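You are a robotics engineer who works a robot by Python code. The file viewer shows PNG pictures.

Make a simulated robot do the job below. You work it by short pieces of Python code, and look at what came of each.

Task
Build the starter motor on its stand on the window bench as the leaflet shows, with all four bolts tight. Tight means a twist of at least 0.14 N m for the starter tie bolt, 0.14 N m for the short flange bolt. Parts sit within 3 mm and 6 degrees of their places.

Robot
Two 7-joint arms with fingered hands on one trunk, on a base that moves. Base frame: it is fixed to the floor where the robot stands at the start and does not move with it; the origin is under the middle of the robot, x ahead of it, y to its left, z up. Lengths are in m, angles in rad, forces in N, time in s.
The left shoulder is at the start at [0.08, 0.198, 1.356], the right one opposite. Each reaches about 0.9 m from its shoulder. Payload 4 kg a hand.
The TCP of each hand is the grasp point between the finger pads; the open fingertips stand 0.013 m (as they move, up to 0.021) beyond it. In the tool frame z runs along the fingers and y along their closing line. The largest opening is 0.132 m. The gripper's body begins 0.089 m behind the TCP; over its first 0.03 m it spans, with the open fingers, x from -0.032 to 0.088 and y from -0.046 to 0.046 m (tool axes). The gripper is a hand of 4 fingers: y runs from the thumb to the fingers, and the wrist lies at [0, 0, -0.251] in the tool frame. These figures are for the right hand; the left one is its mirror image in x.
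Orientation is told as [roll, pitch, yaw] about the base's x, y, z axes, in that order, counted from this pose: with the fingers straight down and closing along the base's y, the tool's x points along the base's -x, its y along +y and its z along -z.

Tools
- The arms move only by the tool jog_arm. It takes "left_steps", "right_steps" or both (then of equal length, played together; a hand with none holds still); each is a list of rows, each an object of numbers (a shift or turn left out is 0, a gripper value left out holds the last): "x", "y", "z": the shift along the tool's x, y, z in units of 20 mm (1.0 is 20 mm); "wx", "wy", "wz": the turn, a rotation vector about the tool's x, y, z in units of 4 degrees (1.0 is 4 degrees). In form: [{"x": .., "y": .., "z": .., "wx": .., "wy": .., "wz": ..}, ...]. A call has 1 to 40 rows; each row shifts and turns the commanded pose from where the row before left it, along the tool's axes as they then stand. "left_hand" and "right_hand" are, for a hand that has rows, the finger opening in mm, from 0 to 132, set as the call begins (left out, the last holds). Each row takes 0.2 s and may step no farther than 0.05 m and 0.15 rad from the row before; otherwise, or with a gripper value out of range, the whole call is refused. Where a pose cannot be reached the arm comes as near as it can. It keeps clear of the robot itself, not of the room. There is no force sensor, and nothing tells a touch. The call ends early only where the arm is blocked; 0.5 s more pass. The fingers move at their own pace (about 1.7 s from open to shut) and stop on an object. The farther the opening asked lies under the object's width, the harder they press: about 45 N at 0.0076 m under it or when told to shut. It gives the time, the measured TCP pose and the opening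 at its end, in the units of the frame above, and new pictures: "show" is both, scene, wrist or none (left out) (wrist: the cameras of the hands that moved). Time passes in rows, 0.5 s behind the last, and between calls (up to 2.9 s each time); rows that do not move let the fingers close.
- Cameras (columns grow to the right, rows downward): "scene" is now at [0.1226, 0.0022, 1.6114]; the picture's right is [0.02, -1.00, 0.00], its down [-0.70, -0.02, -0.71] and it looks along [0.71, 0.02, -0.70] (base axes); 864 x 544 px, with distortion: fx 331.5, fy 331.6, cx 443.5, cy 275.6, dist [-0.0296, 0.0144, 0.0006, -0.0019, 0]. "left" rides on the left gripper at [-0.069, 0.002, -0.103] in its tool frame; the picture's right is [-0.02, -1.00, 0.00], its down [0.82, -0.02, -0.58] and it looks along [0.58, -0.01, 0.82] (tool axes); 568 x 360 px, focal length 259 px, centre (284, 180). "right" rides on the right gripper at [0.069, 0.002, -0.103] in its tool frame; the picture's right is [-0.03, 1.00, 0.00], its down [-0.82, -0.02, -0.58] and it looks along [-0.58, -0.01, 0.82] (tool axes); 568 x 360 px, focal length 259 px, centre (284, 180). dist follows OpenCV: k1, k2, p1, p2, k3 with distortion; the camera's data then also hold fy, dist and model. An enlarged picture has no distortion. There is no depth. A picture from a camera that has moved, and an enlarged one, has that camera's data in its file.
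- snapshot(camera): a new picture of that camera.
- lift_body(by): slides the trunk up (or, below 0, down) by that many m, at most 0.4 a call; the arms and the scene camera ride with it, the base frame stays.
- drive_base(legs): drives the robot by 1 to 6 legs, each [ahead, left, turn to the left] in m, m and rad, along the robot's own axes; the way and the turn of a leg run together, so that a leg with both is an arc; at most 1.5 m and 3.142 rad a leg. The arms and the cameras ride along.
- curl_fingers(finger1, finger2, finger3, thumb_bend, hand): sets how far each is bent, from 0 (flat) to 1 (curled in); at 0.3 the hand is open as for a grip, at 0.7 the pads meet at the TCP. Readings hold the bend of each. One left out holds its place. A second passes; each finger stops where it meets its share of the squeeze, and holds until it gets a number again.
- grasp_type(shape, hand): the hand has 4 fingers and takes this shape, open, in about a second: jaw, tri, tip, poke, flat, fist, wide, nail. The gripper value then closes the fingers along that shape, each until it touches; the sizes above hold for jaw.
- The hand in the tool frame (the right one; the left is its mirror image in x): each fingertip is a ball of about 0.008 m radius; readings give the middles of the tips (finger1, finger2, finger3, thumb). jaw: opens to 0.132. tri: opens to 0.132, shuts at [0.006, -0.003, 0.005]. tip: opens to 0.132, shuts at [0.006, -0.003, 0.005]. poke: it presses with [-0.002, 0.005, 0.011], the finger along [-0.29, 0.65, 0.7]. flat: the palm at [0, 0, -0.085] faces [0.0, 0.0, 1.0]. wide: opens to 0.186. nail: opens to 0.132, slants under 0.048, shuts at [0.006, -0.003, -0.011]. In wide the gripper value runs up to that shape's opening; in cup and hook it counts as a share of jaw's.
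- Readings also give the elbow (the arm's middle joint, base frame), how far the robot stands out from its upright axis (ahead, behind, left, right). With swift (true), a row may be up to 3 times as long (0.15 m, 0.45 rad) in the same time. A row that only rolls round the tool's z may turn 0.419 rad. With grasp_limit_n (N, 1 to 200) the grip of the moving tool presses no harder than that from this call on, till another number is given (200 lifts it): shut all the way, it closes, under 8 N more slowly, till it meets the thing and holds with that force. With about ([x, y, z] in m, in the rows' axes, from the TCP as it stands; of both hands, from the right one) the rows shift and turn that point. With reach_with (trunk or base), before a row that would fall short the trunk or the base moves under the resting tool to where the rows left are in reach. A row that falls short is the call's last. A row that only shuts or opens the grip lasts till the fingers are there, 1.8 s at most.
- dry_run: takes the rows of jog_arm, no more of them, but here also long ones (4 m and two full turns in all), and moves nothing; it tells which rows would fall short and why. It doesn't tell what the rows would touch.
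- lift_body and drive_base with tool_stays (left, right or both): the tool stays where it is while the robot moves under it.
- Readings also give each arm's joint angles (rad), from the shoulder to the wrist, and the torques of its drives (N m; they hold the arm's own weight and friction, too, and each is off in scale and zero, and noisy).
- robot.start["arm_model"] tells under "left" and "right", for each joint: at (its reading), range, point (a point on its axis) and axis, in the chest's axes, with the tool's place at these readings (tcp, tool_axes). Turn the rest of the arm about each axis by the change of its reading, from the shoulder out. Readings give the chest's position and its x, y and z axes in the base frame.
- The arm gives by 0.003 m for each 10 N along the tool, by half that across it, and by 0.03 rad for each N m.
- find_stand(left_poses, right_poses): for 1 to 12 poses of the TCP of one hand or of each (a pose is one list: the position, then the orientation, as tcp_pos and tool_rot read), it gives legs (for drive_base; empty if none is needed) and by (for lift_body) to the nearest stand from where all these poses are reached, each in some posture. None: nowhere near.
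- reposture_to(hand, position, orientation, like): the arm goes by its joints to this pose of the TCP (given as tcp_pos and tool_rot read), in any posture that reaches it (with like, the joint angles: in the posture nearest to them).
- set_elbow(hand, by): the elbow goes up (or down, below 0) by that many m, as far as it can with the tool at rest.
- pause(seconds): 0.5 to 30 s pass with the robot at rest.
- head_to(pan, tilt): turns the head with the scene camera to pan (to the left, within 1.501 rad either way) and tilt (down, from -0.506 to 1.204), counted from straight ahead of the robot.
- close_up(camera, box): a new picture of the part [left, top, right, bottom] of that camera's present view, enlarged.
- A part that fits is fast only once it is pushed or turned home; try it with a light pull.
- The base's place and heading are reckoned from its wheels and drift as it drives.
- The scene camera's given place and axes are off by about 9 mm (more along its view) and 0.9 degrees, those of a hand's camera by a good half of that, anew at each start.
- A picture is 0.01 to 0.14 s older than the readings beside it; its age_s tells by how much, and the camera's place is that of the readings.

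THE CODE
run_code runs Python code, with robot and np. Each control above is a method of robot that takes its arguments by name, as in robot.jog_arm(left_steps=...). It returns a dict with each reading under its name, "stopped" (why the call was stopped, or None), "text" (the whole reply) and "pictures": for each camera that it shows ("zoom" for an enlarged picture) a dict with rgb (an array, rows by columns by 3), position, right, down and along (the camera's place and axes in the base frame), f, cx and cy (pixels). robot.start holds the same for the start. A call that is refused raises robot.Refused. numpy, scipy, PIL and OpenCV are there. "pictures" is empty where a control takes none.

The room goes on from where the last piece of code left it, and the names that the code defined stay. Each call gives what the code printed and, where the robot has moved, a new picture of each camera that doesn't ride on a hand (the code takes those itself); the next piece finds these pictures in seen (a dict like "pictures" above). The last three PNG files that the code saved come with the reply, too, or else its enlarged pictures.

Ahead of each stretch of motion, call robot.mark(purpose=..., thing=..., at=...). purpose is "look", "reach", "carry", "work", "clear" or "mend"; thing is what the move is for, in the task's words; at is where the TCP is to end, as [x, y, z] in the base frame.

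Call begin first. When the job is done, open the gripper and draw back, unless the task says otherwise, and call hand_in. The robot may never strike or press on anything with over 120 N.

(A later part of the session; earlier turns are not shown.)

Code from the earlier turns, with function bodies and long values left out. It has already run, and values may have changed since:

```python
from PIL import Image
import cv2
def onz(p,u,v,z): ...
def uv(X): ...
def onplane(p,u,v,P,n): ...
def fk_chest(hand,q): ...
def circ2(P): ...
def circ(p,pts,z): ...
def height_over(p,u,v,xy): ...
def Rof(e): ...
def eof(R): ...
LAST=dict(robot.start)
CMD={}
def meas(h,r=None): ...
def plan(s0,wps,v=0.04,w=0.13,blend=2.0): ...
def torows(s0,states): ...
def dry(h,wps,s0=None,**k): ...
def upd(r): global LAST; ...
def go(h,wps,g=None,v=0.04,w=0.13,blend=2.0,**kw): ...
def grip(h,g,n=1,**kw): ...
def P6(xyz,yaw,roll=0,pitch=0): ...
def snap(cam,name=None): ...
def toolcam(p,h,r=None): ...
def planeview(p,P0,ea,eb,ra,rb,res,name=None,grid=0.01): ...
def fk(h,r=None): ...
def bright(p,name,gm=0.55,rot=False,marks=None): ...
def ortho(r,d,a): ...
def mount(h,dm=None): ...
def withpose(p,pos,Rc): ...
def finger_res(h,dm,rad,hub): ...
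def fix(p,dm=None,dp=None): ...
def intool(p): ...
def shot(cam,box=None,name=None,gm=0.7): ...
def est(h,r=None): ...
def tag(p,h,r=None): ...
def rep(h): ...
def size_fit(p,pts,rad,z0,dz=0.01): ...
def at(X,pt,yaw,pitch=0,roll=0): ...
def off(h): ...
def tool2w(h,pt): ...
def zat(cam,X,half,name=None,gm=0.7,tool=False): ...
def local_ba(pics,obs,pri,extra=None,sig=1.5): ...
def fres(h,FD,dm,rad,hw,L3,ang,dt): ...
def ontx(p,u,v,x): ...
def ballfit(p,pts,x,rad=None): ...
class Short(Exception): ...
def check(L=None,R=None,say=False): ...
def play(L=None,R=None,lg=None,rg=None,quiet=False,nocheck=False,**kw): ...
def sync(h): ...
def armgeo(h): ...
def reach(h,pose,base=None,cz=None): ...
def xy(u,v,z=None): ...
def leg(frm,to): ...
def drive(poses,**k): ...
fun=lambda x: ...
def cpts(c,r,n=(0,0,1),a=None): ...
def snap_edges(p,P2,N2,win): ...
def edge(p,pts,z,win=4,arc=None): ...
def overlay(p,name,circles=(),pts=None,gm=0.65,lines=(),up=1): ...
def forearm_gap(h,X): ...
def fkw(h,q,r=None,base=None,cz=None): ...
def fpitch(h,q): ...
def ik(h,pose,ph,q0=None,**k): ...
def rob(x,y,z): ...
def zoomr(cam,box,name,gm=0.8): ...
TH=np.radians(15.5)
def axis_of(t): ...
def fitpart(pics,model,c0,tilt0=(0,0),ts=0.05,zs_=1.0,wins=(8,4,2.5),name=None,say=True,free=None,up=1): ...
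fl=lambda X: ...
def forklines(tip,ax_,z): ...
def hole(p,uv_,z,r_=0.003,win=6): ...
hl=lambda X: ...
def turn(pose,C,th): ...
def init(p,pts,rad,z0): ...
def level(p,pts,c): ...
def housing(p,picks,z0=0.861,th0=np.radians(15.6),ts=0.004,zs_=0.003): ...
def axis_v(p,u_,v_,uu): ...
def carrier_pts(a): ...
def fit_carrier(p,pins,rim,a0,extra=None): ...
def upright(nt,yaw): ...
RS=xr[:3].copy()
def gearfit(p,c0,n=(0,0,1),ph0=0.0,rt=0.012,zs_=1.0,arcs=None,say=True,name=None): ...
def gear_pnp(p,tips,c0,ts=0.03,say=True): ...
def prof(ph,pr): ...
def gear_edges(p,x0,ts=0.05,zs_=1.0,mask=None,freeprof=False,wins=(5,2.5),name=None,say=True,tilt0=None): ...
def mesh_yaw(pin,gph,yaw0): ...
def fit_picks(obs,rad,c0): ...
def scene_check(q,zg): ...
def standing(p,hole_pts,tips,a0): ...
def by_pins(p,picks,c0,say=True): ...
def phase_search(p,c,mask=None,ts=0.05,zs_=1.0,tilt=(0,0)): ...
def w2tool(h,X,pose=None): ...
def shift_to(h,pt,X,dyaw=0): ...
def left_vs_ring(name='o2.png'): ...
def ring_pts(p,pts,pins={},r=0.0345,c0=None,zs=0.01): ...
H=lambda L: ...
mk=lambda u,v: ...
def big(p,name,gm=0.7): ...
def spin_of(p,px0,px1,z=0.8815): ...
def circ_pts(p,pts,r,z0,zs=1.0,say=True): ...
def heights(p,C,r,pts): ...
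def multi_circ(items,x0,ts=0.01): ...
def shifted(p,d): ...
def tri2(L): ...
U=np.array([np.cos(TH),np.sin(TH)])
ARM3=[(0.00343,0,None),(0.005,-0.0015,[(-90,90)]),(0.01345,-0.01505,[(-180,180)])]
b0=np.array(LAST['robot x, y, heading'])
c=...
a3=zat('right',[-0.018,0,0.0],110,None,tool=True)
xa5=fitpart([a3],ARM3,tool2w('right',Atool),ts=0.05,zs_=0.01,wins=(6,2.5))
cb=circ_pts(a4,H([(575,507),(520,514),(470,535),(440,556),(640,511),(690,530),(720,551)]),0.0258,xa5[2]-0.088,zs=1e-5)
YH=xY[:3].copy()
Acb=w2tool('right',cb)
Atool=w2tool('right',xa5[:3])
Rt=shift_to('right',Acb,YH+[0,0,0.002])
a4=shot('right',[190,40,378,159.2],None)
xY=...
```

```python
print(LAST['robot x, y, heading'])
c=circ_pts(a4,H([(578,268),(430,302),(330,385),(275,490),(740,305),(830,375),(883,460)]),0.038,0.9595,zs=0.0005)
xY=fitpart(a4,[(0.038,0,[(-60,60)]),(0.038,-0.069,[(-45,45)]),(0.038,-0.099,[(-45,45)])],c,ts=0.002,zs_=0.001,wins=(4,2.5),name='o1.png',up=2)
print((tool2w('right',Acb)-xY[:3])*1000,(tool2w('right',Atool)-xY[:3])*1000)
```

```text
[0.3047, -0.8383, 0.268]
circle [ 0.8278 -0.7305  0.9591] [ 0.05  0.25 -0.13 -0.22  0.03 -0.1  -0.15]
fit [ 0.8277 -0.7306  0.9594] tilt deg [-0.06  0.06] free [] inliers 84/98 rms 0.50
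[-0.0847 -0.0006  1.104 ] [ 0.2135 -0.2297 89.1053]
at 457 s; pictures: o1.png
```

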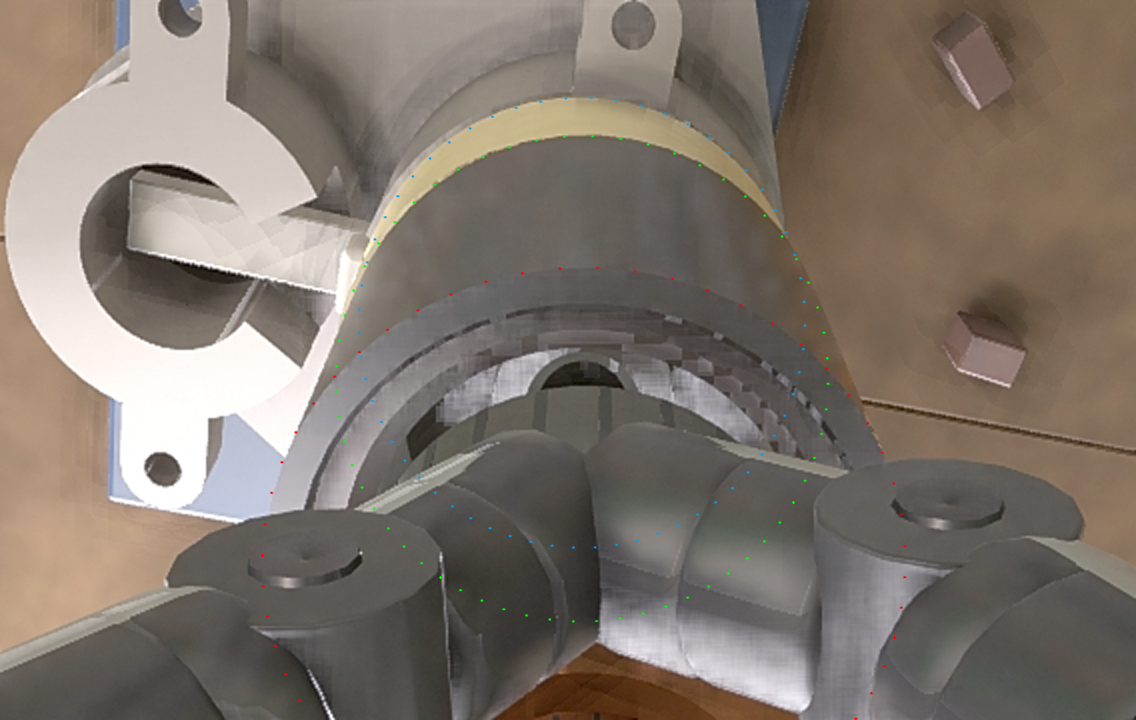

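```python
YH=xY[:3].copy()
Rt=CMD['right'].copy(); Rt[2]-=0.036
robot.mark(purpose='carry',thing='armature',at=[float(v) for v in Rt[:3]])
go('right',[Rt],v=0.005)
a3=zat('right',[-0.018,0,0.0],110,None,tool=True)
xa6=fitpart([a3],ARM3,tool2w('right',Atool),ts=0.05,zs_=0.01,wins=(6,2.5),name='o1.png',up=2); print(w2tool('right',xa6[:3]),(xa6[:3]-YH)*1000)
```

```text
right t 459.8 pos [ 0.8103 -0.7386  0.9938] rot [-0.0019  0.0064  0.4753] err mm [ 2.5  1.7 -1.7] mrad [-1.  6. -2.] grip 0.0064
   q [-0.361, 0.028, 0.869, 0.998, 2.199, 2.443, 0.784] tq [-1.24, 14.38, 15.57, 7.1, 0.24, 0.11, 0.03] elbow [0.5656, -0.9162, 1.1827] chest z 1.4275
fit [ 0.8266 -0.7308  1.0115] tilt deg [ 0.4  -0.64] free [] inliers 208/232 rms 0.40
[-0.0179 -0.0005 -0.0179] [-1.1149 -0.2046 52.1423]
at 460 s; pictures: scene, o1.png
```

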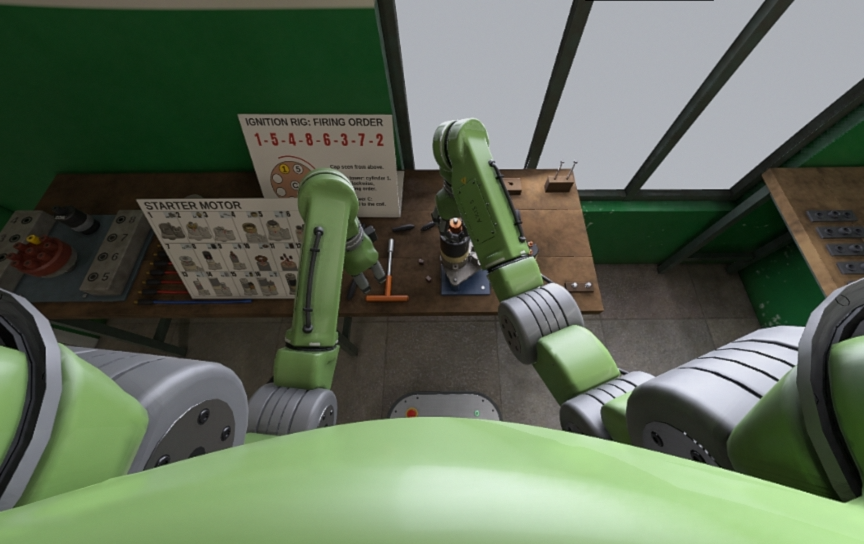

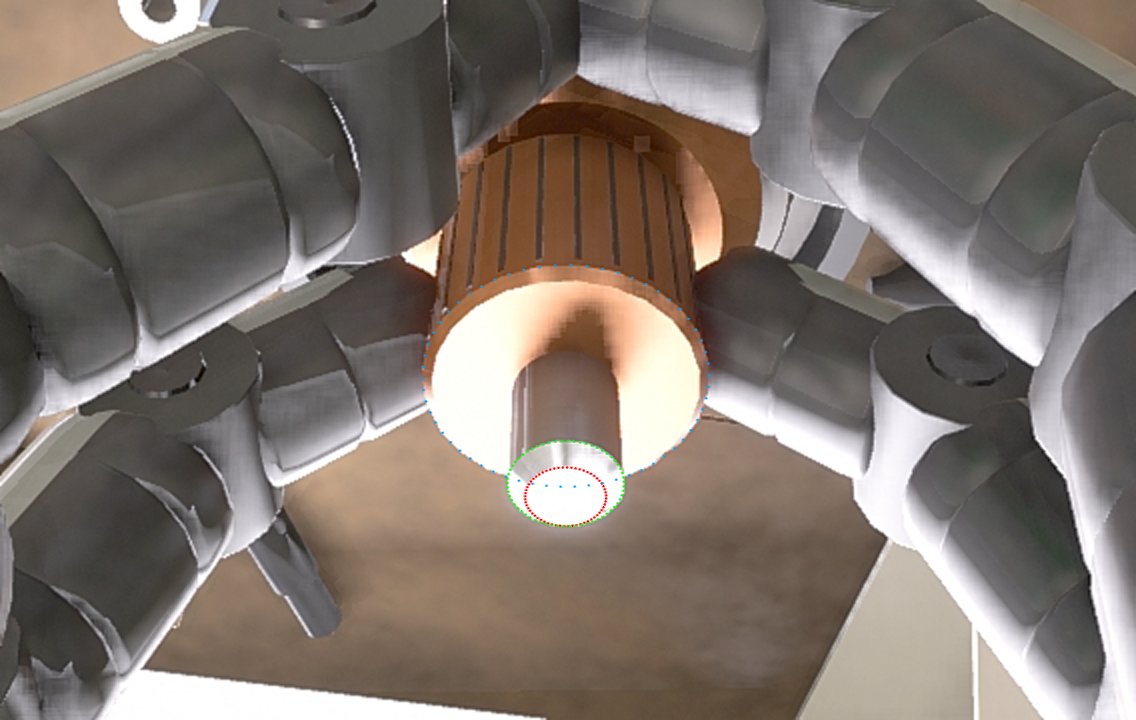

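```python
Rt=CMD['right'].copy(); Rt[2]-=0.012; Rt[0]+=0.0007
robot.mark(purpose='carry',thing='armature',at=[float(v) for v in Rt[:3]])
go('right',[Rt],v=0.0025)
a3=zat('right',[-0.018,0,0.0],110,None,tool=True)
xa6=fitpart([a3],ARM3,tool2w('right',Atool),ts=0.05,zs_=0.01,wins=(6,2.5),name='o1.png',up=2); print(w2tool('right',xa6[:3]),(xa6[:3]-YH)*1000)
s3=zat('scene',[0.826,-0.73,0.97],36,'s3.png',0.55)
```

```text
right t 462.2 pos [ 0.811  -0.7382  0.9819] rot [-0.0003  0.0084  0.4763] err mm [ 2.5  2.  -1.6] mrad [ 0.  8. -1.] grip 0.0064
   q [-0.36, 0.04, 0.826, 1.005, 2.232, 2.4, 0.813] tq [-1.12, 15.38, 15.67, 7.66, 0.05, -0.06, 0.06] elbow [0.5642, -0.9182, 1.1777] chest z 1.4275
fit [ 0.8274 -0.7304  0.9997] tilt deg [ 0.52 -0.13] free [] inliers 191/224 rms 0.35
[-0.018  -0.0005 -0.018 ] [-0.2715  0.1553 40.3334]
at 464 s; pictures: scene, o1.png, s3.png
```

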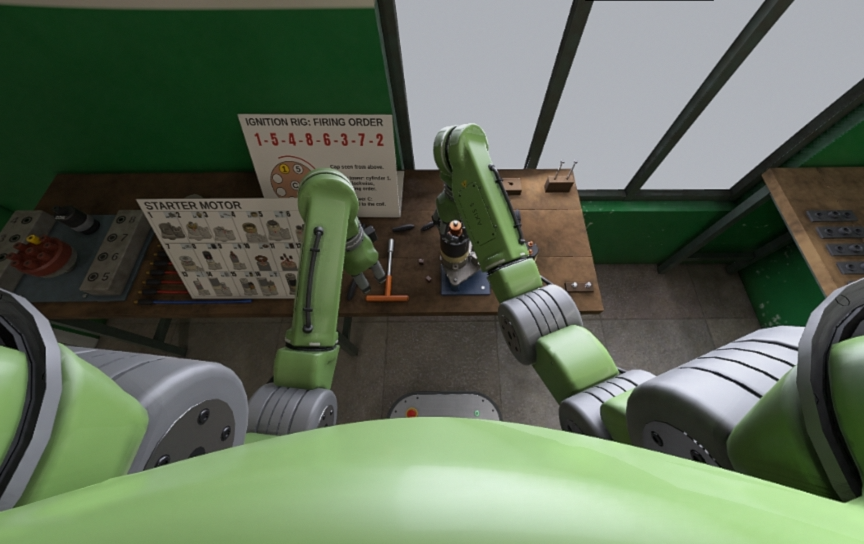

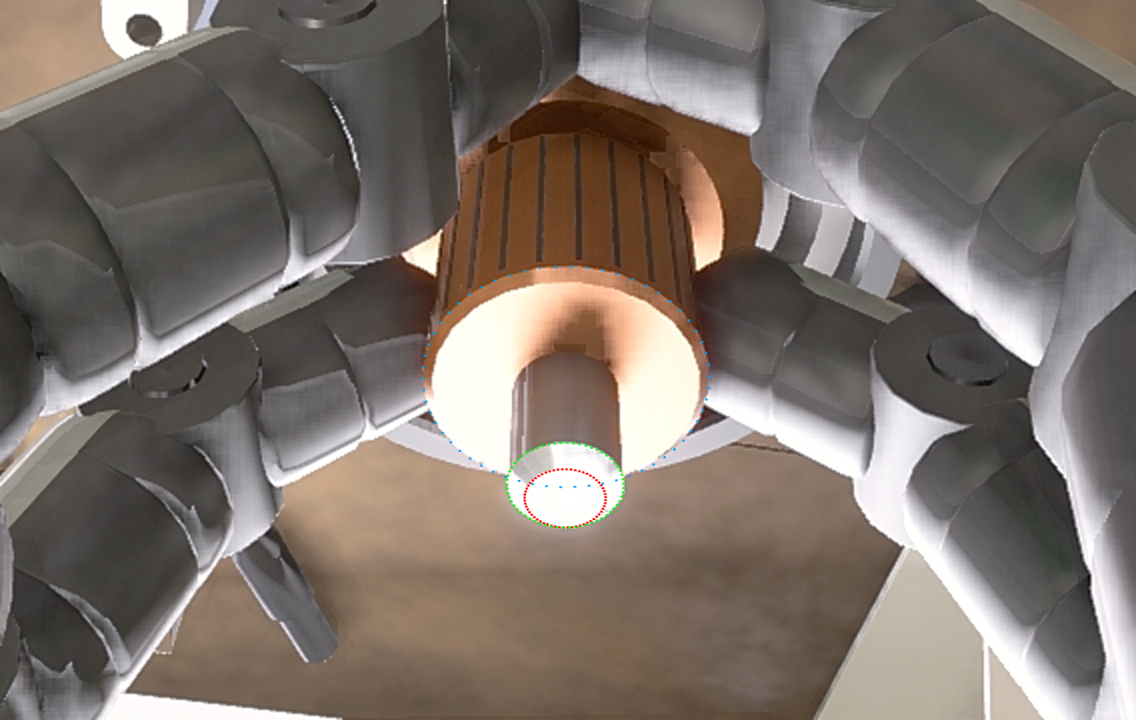

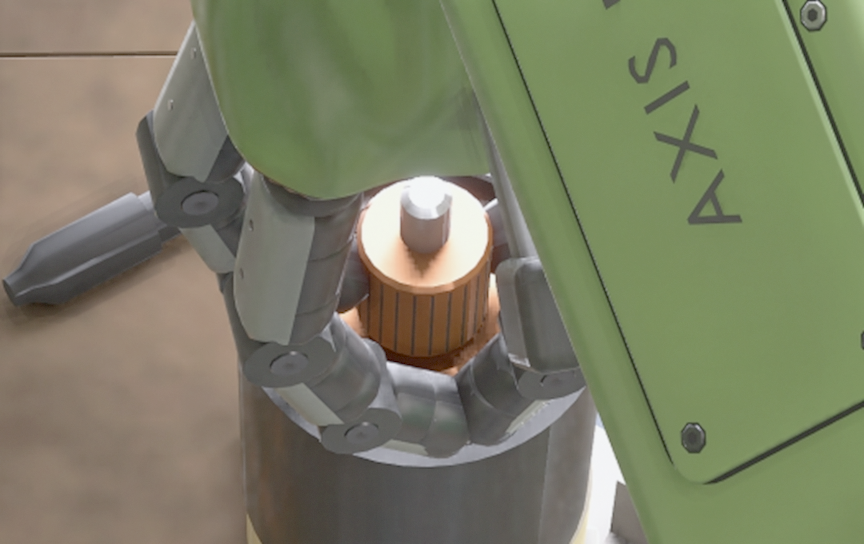

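```python
Rt=CMD['right'].copy(); Rt[2]-=0.005
robot.mark(purpose='carry',thing='armature',at=[float(v) for v in Rt[:3]])
go('right',[Rt],v=0.002)
a3=zat('right',[-0.018,0,0.0],110,None,tool=True)
xa6=fitpart([a3],ARM3,tool2w('right',Atool),ts=0.05,zs_=0.01,wins=(6,2.5)); print(w2tool('right',xa6[:3]),(xa6[:3]-YH)*1000)
```

```text
right t 465.6 pos [ 0.8116 -0.7389  0.9785] rot [-0.0005  0.0053  0.4781] err mm [3.1 1.4 0. ] mrad [0. 5. 1.] grip 0.0064
   q [-0.358, 0.042, 0.812, 1.011, 2.244, 2.382, 0.822] tq [-0.17, 13.72, 14.6, 7.4, 0.0, -0.11, 0.04] elbow [0.5641, -0.9157, 1.1761] chest z 1.4276
fit [ 0.8281 -0.7311  0.9964] tilt deg [0.48 0.35] free [] inliers 205/233 rms 0.36
[-0.0182 -0.0006 -0.018 ] [ 0.4739 -0.5    37.0318]
at 466 s; pictures: scene, 810_zoom.png
```

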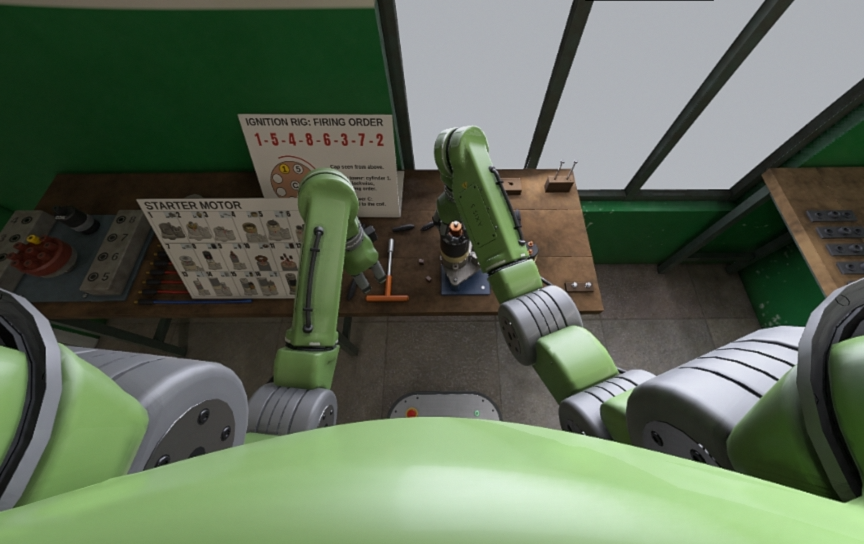

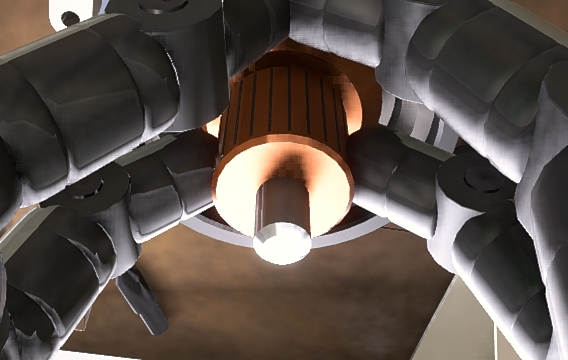

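```python
robot.mark(purpose='clear',thing='armature',at=[float(v) for v in CMD['right'][:3]+[0,0,0.05]])
grip('right',38,n=3)
a3=zat('right',[-0.018,0,0.0],110,None,tool=True)
xa7=fitpart([a3],ARM3,tool2w('right',Atool)-[0,0,0.002],ts=0.05,zs_=0.01,wins=(12,6,2.5),name='o1.png',up=2); print(w2tool('right',xa7[:3]),(xa7[:3]-YH)*1000)
```

```text
right t 468.0 pos [ 0.8108 -0.7383  0.9799] rot [-0.0002  0.0032  0.4764] err mm [2.3 2.  1.3] mrad [ 0.  2. -1.] grip 0.0381
   q [-0.358, 0.04, 0.815, 1.012, 2.243, 2.384, 0.822] tq [-0.75, 11.55, 12.05, 4.98, 0.03, 0.13, 0.0] elbow [0.5648, -0.916, 1.1777] chest z 1.4279
fit [ 0.8273 -0.7295  0.9965] tilt deg [0.15 0.34] free [] inliers 200/230 rms 0.38
[-0.0186  0.0002 -0.0167] [-0.3364  1.0694 37.0779]
at 468 s; pictures: scene, o1.png
```

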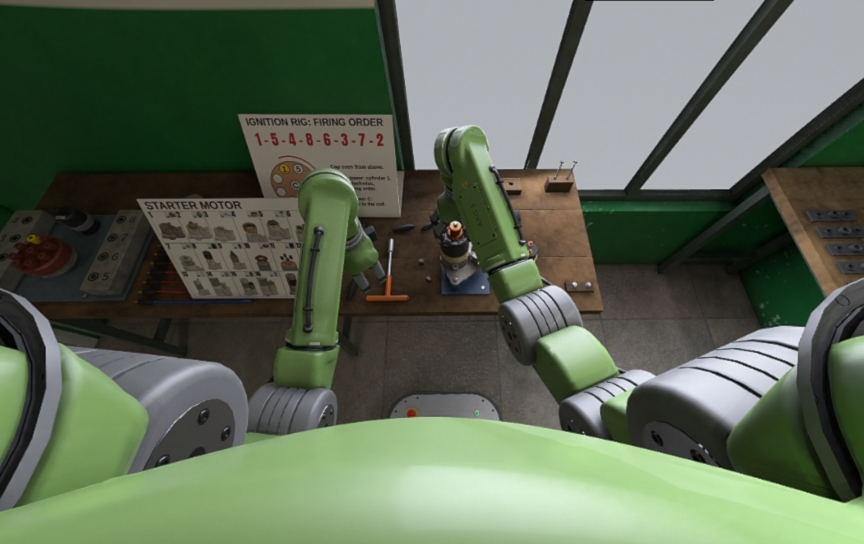

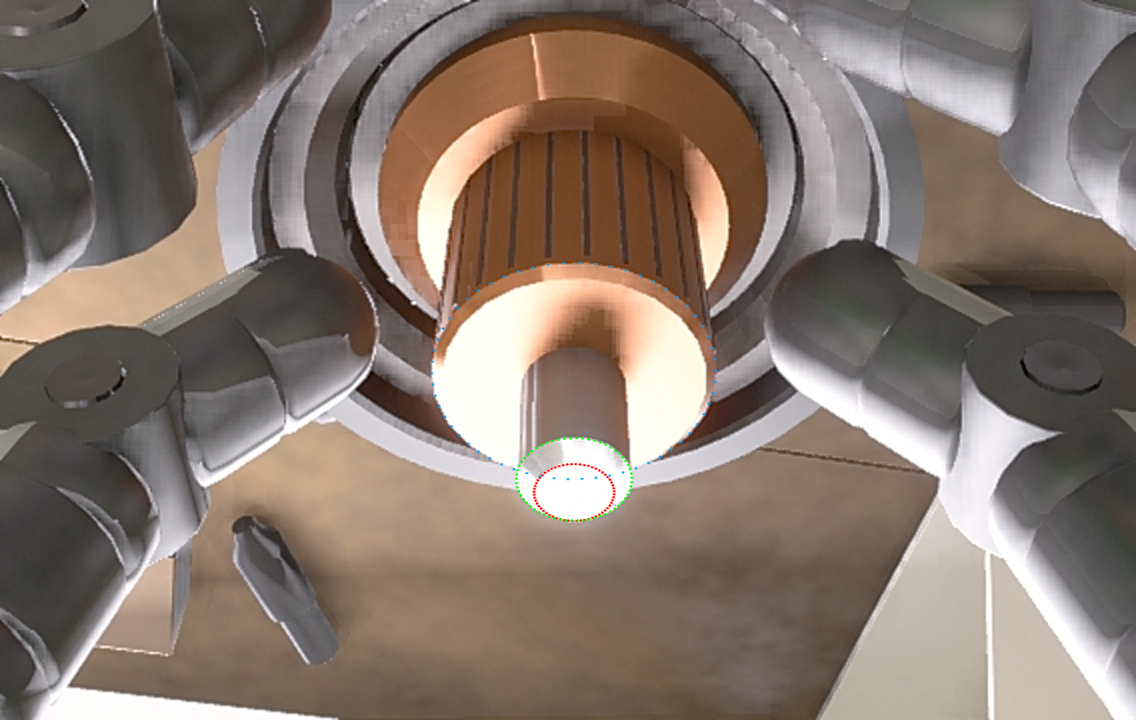

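```python
p=shot('scene',[232,238,296,278],'lf.png',0.7)
p=shot('scene',[130,110,420,292],'lf2.png',0.6)
import glob,os
print(sorted(glob.glob('*.png'),key=os.path.getmtime)[:80])
```

```text
['z.png', 'top.png', 'c.png', 'b.png', 'a.png', 's.png', 'a5.png', 'm5.png', 'm6.png', 'a6.png', 'r.png', 'a9.png', 'm7.png', 'm8.png', 'a11.png', 'b1.png', 'm9.png', 'm11.png', 'l.png', 'b2.png', 'm12.png', 'b3.png', 'm10.png', 'm13.png', 'a8.png', 'a10.png', 'a7.png', 'd1.png', 'd3.png', 'd4.png', 'd6.png', 'y1.png', 'y2.png', 'y3.png', 'm14.png', 'o2.png', 's4.png', 'a1.png', 's1.png', 'a3.png', 's2.png', 'a4.png', 's3.png', 'o1.png', 'lf.png', 'lf2.png']
at 468 s; pictures: lf.png, lf2.png
```

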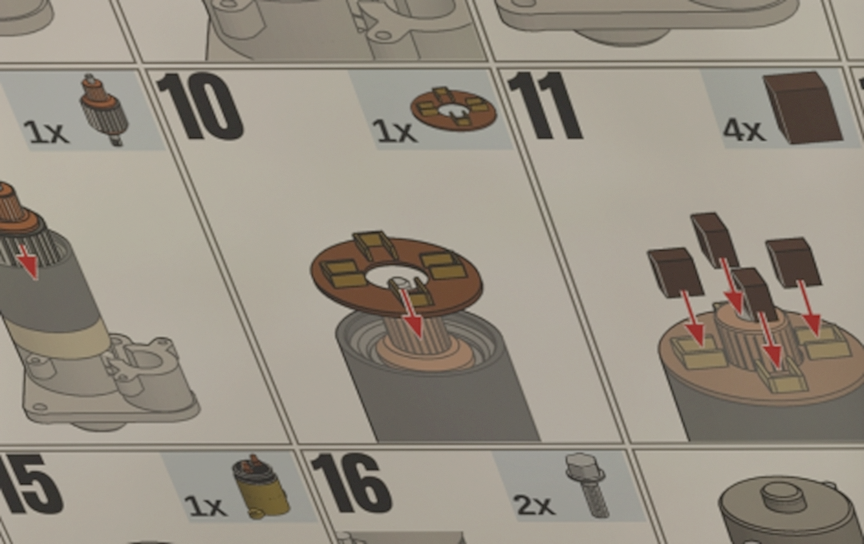

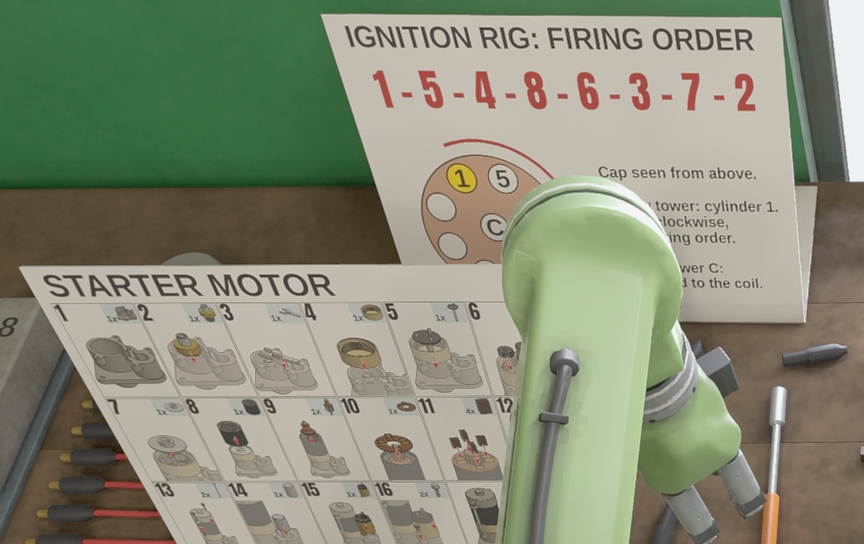

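```python
def rect(p,quad,name,W=700,Hh=700):
    M=cv2.getPerspectiveTransform(np.float32(quad),np.float32([[0,0],[W,0],[W,Hh],[0,Hh]]))
    im=cv2.warpPerspective((255*(p['rgb']/255.)**0.6).astype(np.uint8),M,(W,Hh),flags=cv2.INTER_CUBIC); return im
lf=shot('scene',[205,236,301,296.4],'lf.png',0.6)
```

```text
at 468 s; pictures: lf.png
```

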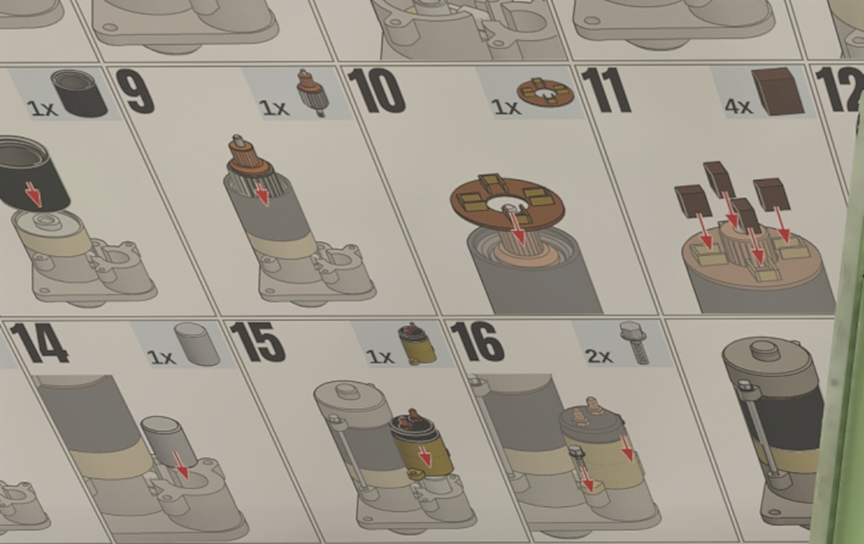

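```python
quad=[(104,64),(805,62),(876,316),(217,317)]
M=cv2.getPerspectiveTransform(np.float32([(104,64),(572,62),(661,315),(217,317)]),np.float32([[0,0],[800,0],[800,520],[0,520]]))
im=cv2.warpPerspective((255*(lf['rgb']/255.)**0.6).astype(np.uint8),M,(1200,1050),flags=cv2.INTER_CUBIC)
Image.fromarray(im).save('lf.png')
```

```text
at 468 s; pictures: lf.png
```

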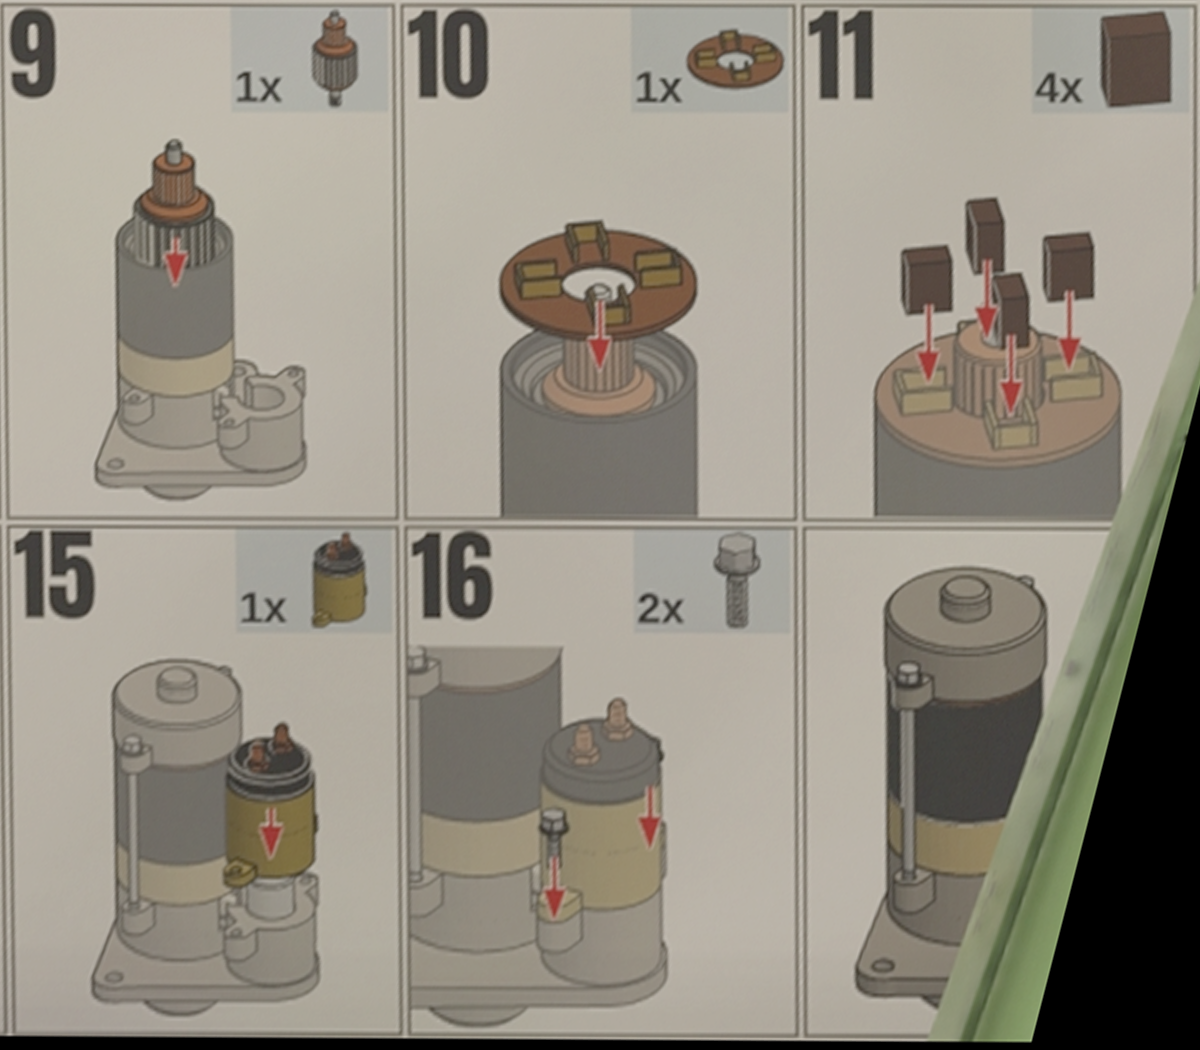

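```python
B1=xy(0.616,-0.84,0.777); B2=xy(0.556,-0.861,0.777)
pr=shot('right',None,'r.png')
b1=zat('right',B1,22,'b1.png'); 
s1=zat('scene',(B1+B2)/2,22,'s1.png')
```

```text
at 468 s; pictures: r.png, b1.png, s1.png
```

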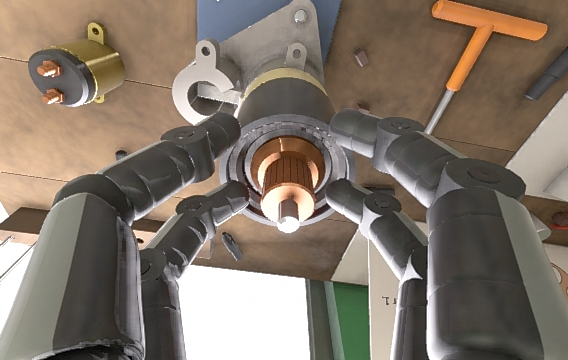

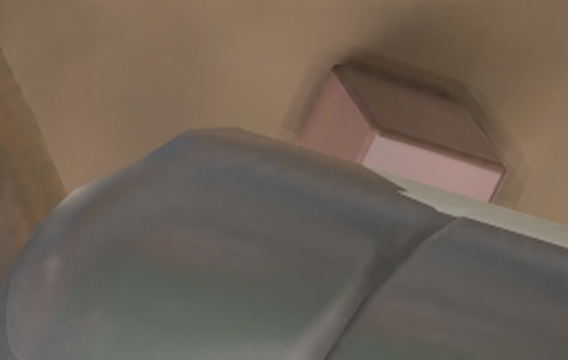

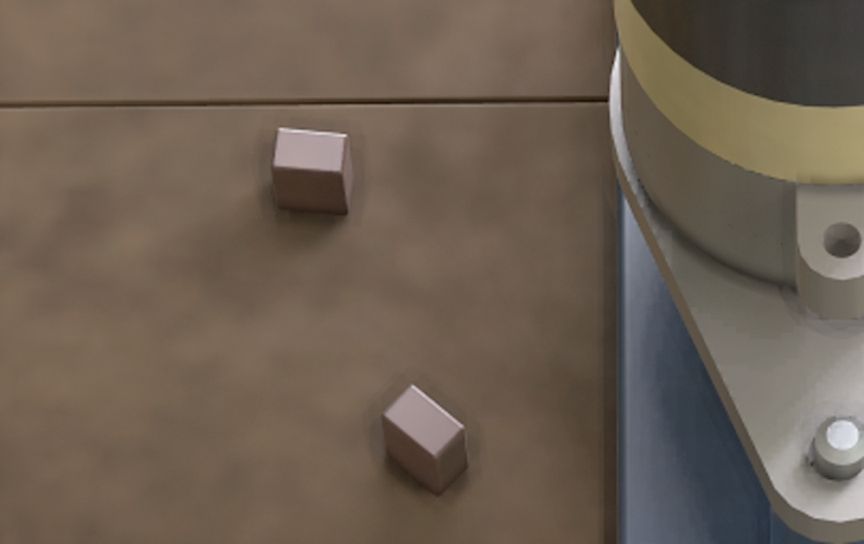

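```python
def rect_top(p,px,z):
    P=np.array([onz(p,u,v,z) for u,v in px]); c=P.mean(0); e1=(P[1]-P[0]+P[2]-P[3])/2; e2=(P[3]-P[0]+P[2]-P[1])/2
    print('centre',c,'uv',uv(c[:2]),'sides',np.round([np.linalg.norm(e1)*1000,np.linalg.norm(e2)*1000],1),'dirs rel TH',np.round(np.degrees([np.arctan2(e1[1],e1[0])-TH,np.arctan2(e2[1],e2[0])-TH]),1)); return c,e1,e2
for z in (0.776,0.778,0.780): print(z,onz(s1,342,172,z)-onz(s1,347,214,0.760), onz(s1,436,457,z)-onz(s1,441,493,0.760))
rect_top(s1,[(278,127),(347,133),(342,172),(273,166)],0.778)
rect_top(s1,[(413,385),(465,427),(436,457),(384,415)],0.778)
print(uv(onz(s1,620,300,0.765)[:2]), uv(RS[:2]))
```

```text
0.776 [0.001  0.0004 0.016 ] [0.0004 0.0005 0.016 ]
0.778 [ 0.0001 -0.      0.018 ] [-0.0004  0.0001  0.018 ]
0.78 [-0.0008 -0.0004  0.02  ] [-0.0012 -0.0002  0.02  ]
centre [ 0.8101 -0.6338  0.778 ] uv [ 0.6113 -0.8273] sides [13.2  8.3] dirs rel TH [ -95.7 -185.2]
centre [ 0.7617 -0.6708  0.778 ] uv [ 0.5548 -0.8499] sides [13.   8.1] dirs rel TH [-131.1  138.9]
[ 0.5855 -0.8862] [ 0.6009 -0.925 ]
at 468 s; pictures: none, as the robot has not moved
```

```python
b0=np.array(LAST['robot x, y, heading']); bu,bv=uv(b0[:2])
r1=CMD['right'].copy(); r1[2]+=0.045
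parkR=P6(xy(bu+0.53,bv-0.21,1.10),TH+np.radians(60))
Rs=plan(CMD['right'],[(r1,0.014),(parkR,0.035)])
parkL=P6(xy(bu+0.42,bv+0.19,1.04),TH+np.radians(180-25)-2*np.pi)
Ls=plan(CMD['left'],[(parkL,0.02,0.07)])
robot.mark(purpose='clear',thing='armature',at=[float(v) for v in parkR[:3]])
play(L=Ls,R=Rs)
s1=zat('scene',[0.826,-0.73,0.965],32,'s1.png',0.55)
ps=shot('scene',None,'s.png',0.6)
```

```text
left t 470.9 pos [ 0.66   -0.5416  1.0405] rot [ 0.0018 -0.0018  2.977 ] err mm [1.4 1.4 0.5] mrad [ 2. -2.  1.] grip 0.0154
   q [-0.012, -0.677, 1.487, 1.159, 1.056, -2.59, -0.935] tq [0.2, 5.37, 13.01, 6.17, 0.03, 0.07, 0.05] elbow [0.3703, -0.6186, 1.2046] chest z 1.4279
right t 470.9 pos [ 0.8739 -0.8972  1.1   ] rot [0.0061 0.0003 1.3189] err mm [ 2.3  1.9 -0. ] mrad [6. 0. 1.] grip 0.0381
   q [0.021, -0.105, 1.489, 0.59, 2.072, 2.611, -0.572] tq [-0.95, 10.61, 12.95, 5.23, -0.04, -0.04, 0.06] elbow [0.587, -0.971, 1.2663] chest z 1.4279
at 471 s; pictures: scene, s1.png, s.png
```

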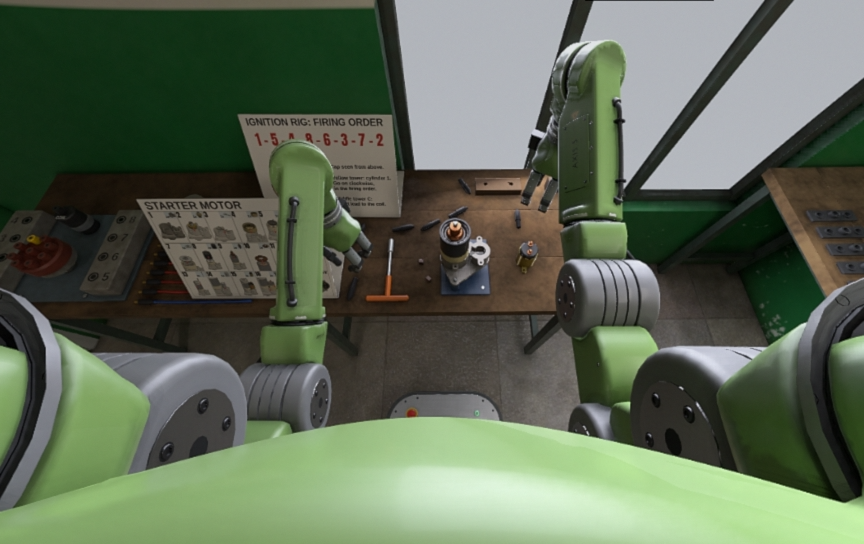

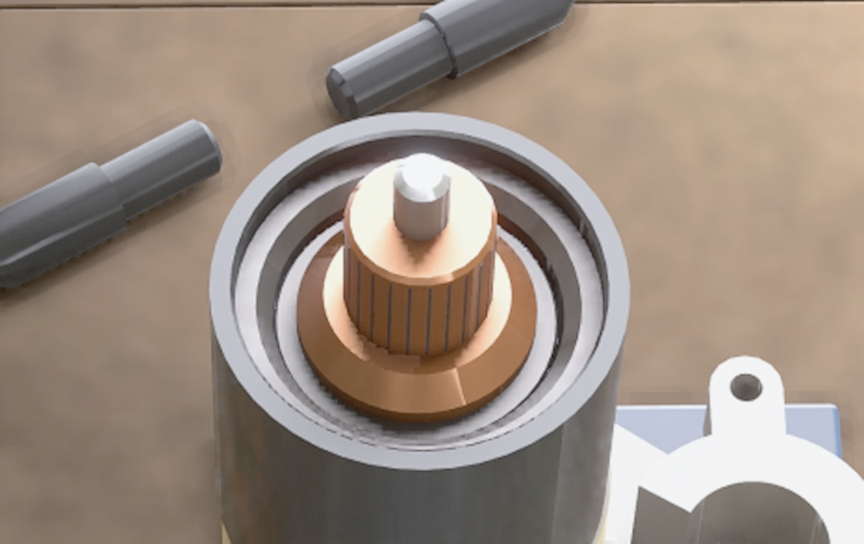

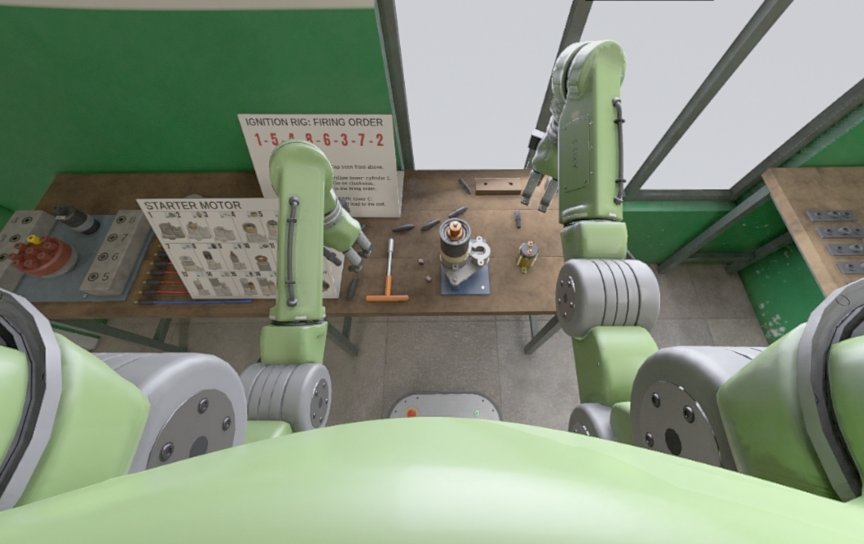

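```python
robot.mark(purpose='reach',thing='end cap',at=[float(v) for v in xy(0.82,-0.088,0.80)])
drive([np.r_[xy(0.075,-0.17),TH],np.r_[xy(0.236,0.11),TH]])
ps=shot('scene',None,'s.png',0.6)
pr=shot('right',None,'r.png',0.6)
s1=zat('scene',xy(0.815,-0.15,0.78),50,'s1.png',0.55)
```

```text
[[0.004499317666020134, 0.7192453897266606, 0.002526034059120885], [0.16099999999999998, 0.28, 0.0]] -> [0.1937, 0.1668, 0.268] [0.2312 0.109 ] None
at 477 s; pictures: scene, s.png, r.png, s1.png
```

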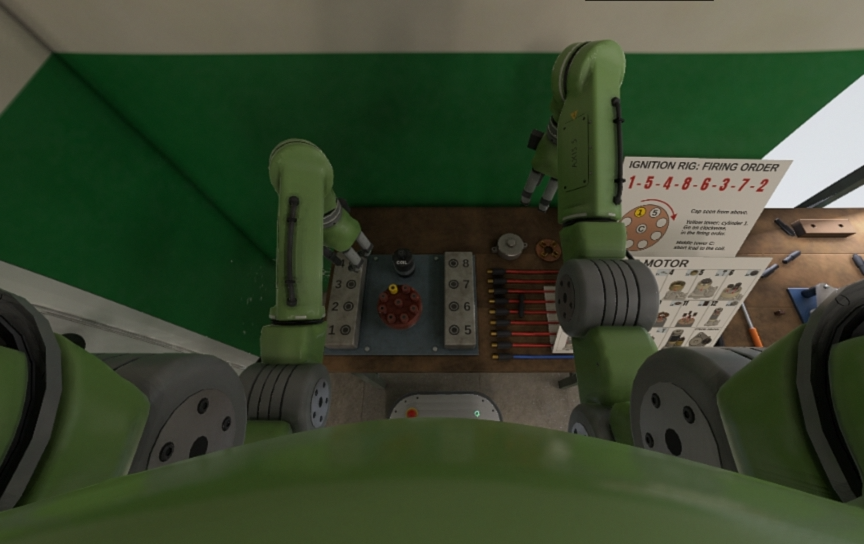

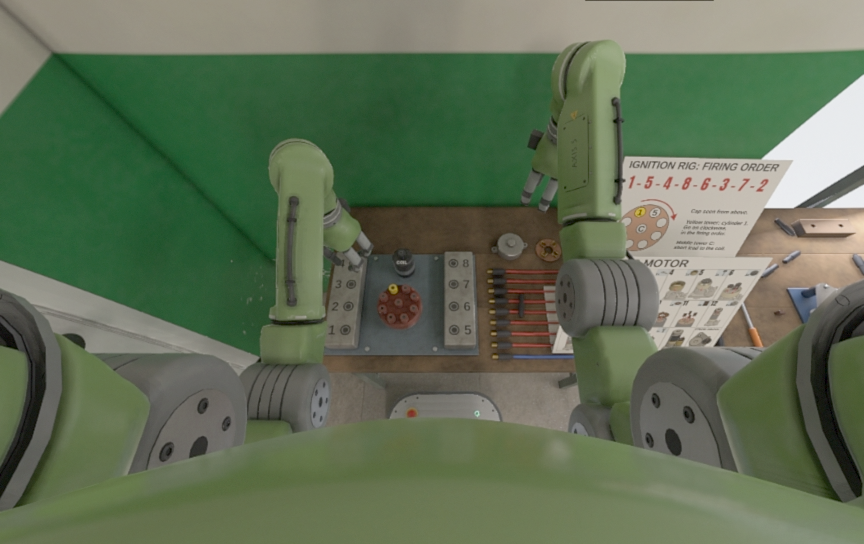

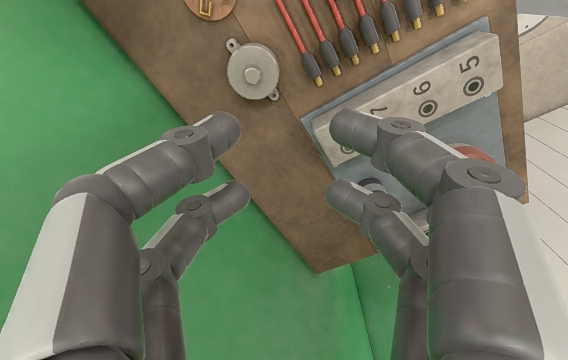

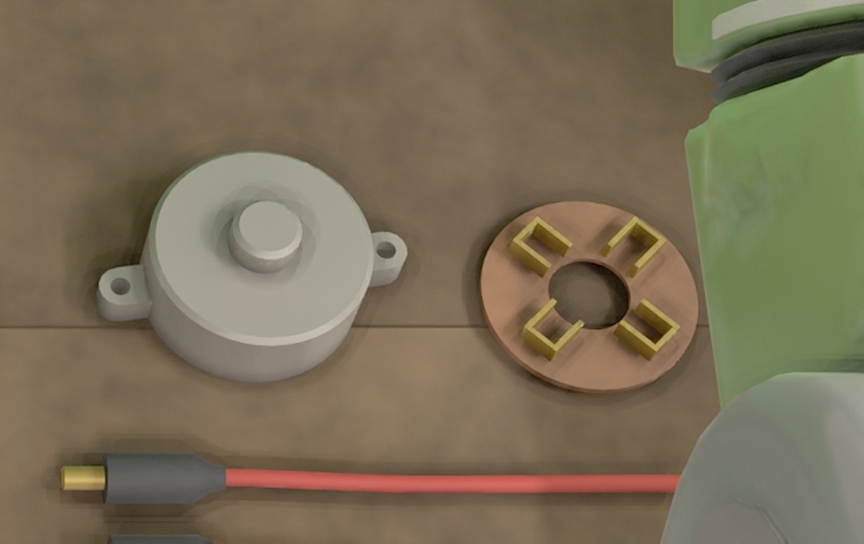

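```python
cS=zat('scene',onz(s1,255,275,0.78),23,'cS.png',0.55)
hS=zat('scene',onz(s1,590,295,0.765),16,'hS.png',0.55)
cR=shot('right',[205,38,301,98.8],None,0.6); big(cR,'cR.png',0.55)
```

```text
at 477 s; pictures: cS.png, hS.png, cR.png
```

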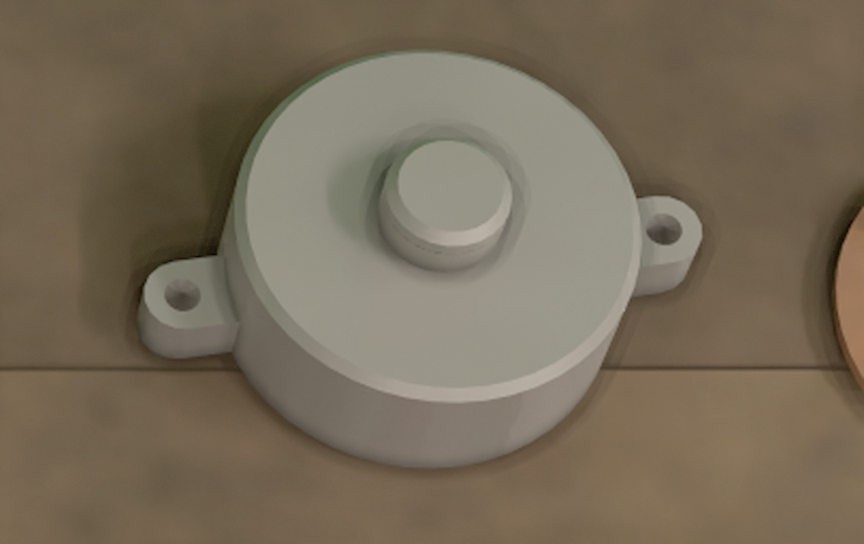

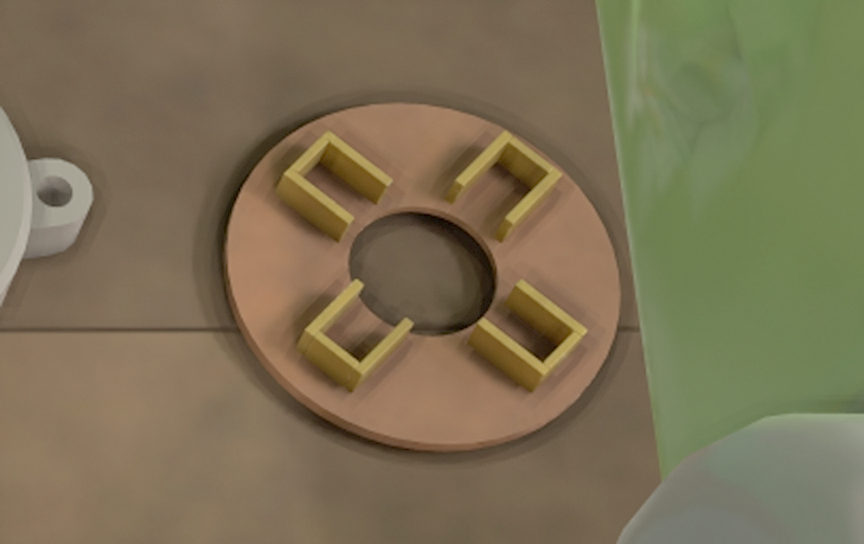

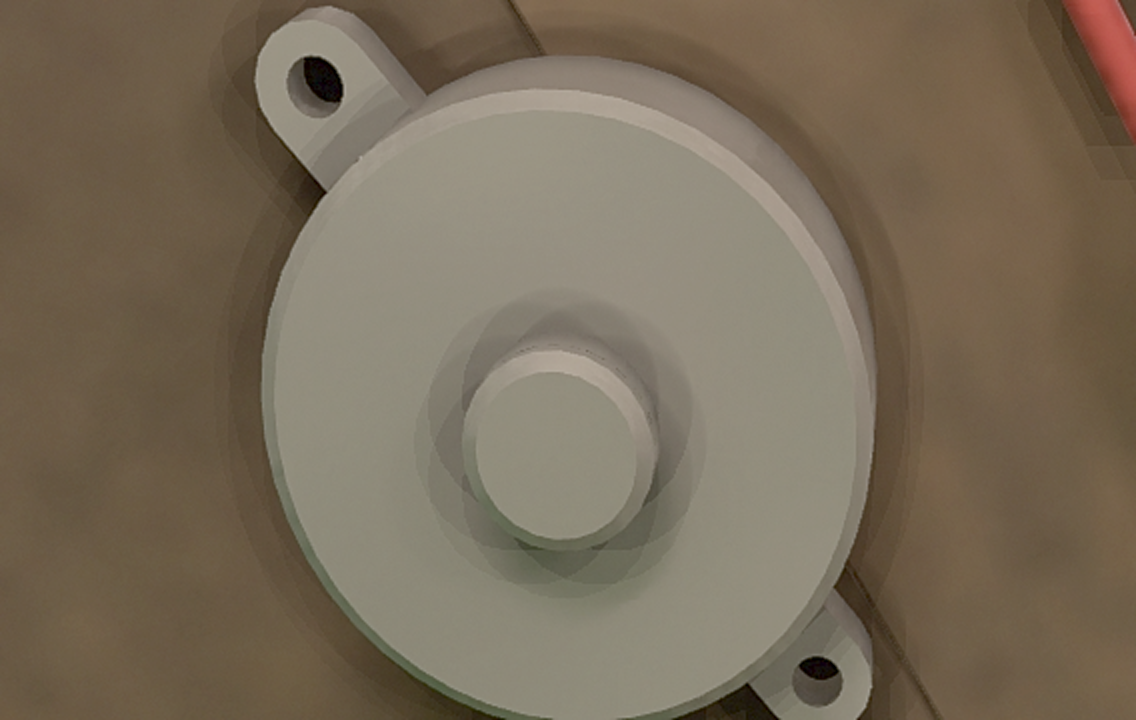

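```python
cb=circ_pts(cS,[(232,350),(300,425),(430,467),(530,440),(590,380)],0.038,0.760,zs=1e-6)
print('chamfer low',heights(cS,cb,0.038,[(470,402),(330,375),(580,362)]),'top',heights(cS,cb,0.036,[(470,387),(430,52),(330,358)]))
for z in (0.770,0.772,0.774): 
    a=onz(cS,182,294,z); b=onz(cS,664,229,z); print(z,(a+b)/2-cb,np.linalg.norm(a-b),np.degrees(np.arctan2(*(a-b)[[1,0]])-TH))
for z in (0.80,0.805,0.81): print('knob',z,onz(cS,451,185,z)-cb)
for z in (0.770,0.772,0.774): 
    a=onz(cR,*H([(817,681)])[0],z); b=onz(cR,*H([(316,87)])[0],z); print(z,(a+b)/2,np.linalg.norm(a-b),np.degrees(np.arctan2(*(a-b)[[1,0]])-TH))
hc=circ_pts(hS,[(227,260),(400,103),(620,295),(440,445),(540,150),(280,145),(290,390),(570,400)],0.038,0.765,zs=1e-6)
xh=fitpart(hS,[(0.038,0,None),(0.0145,0,None)],hc,ts=0.001,zs_=0.0001,free=[(0,0),(1,0)],wins=(5,2.5),name='o1.png')
for z in (0.771,0.773,0.775):
    P=np.array([onz(hS,u,v,z) for u,v in [(283,174),(328,131),(506,131),(563,173),(587,330),(543,373),(357,374),(303,330)]]); d=P-xh[:3]
    print(z,P.mean(0)-xh[:3],np.round(np.hypot(d[:,0],d[:,1])*1000,1),np.round(np.degrees(np.arctan2(d[:,1],d[:,0])-TH),1))
print(uv(cb[:2]),uv(xh[:2]))
```

```text
circle [0.814  0.1333 0.76  ] [ 0.46 -0.32 -0.02 -0.02  0.27]
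chamfer low [ -89.4 -105.6  -23.9] top [-80.6  32.4 -94.2]
0.77 [0.0021 0.     0.01  ] 0.09668955575760917 98.7701514058068
0.772 [0.0009 0.0001 0.012 ] 0.09647065252972238 98.7701514058069
0.774 [-0.0003  0.0003  0.014 ] 0.09625174930183555 98.77015140580686
knob 0.8 [0.0019 0.0003 0.04  ]
knob 0.805 [-0.0011  0.0007  0.045 ]
knob 0.81 [-0.0042  0.001   0.05  ]
0.77 [0.8161 0.131  0.77  ] 0.0961595017205939 98.46507943096402
0.772 [0.8157 0.1306 0.772 ] 0.09571051651061022 98.46507943096404
0.774 [0.8154 0.1303 0.774 ] 0.09526153130062653 98.46507943096405
circle [0.8406 0.0161 0.765 ] [ 0.06  0.2   0.42 -0.11  0.49 -0.35  0.92 -0.36]
fit [0.8409 0.016  0.765 ] tilt deg [-0.01  0.01] free [38.12 14.43] inliers 206/238 rms 0.42
0.771 [ 0.0012 -0.0002  0.006 ] [32.5 32.7 33.5 33.8 32.4 31.4 31.4 31.6] [  55.9   31.1  -33.1  -56.6 -120.1 -144.6  145.6  121.2]
0.773 [-0.0001  0.0002  0.008 ] [32.4 32.  32.1 32.5 32.2 31.8 32.7 32.7] [  58.2   33.2  -33.   -57.5 -122.4 -146.8  145.6  122.2]
0.775 [-0.0013  0.0006  0.01  ] [32.4 31.5 30.7 31.2 32.2 32.3 33.9 33.9] [  60.5   35.4  -33.   -58.5 -124.8 -149.   145.7  123.1]
[ 0.82   -0.0891] [ 0.8146 -0.2093]
at 477 s; pictures: o1.png
```

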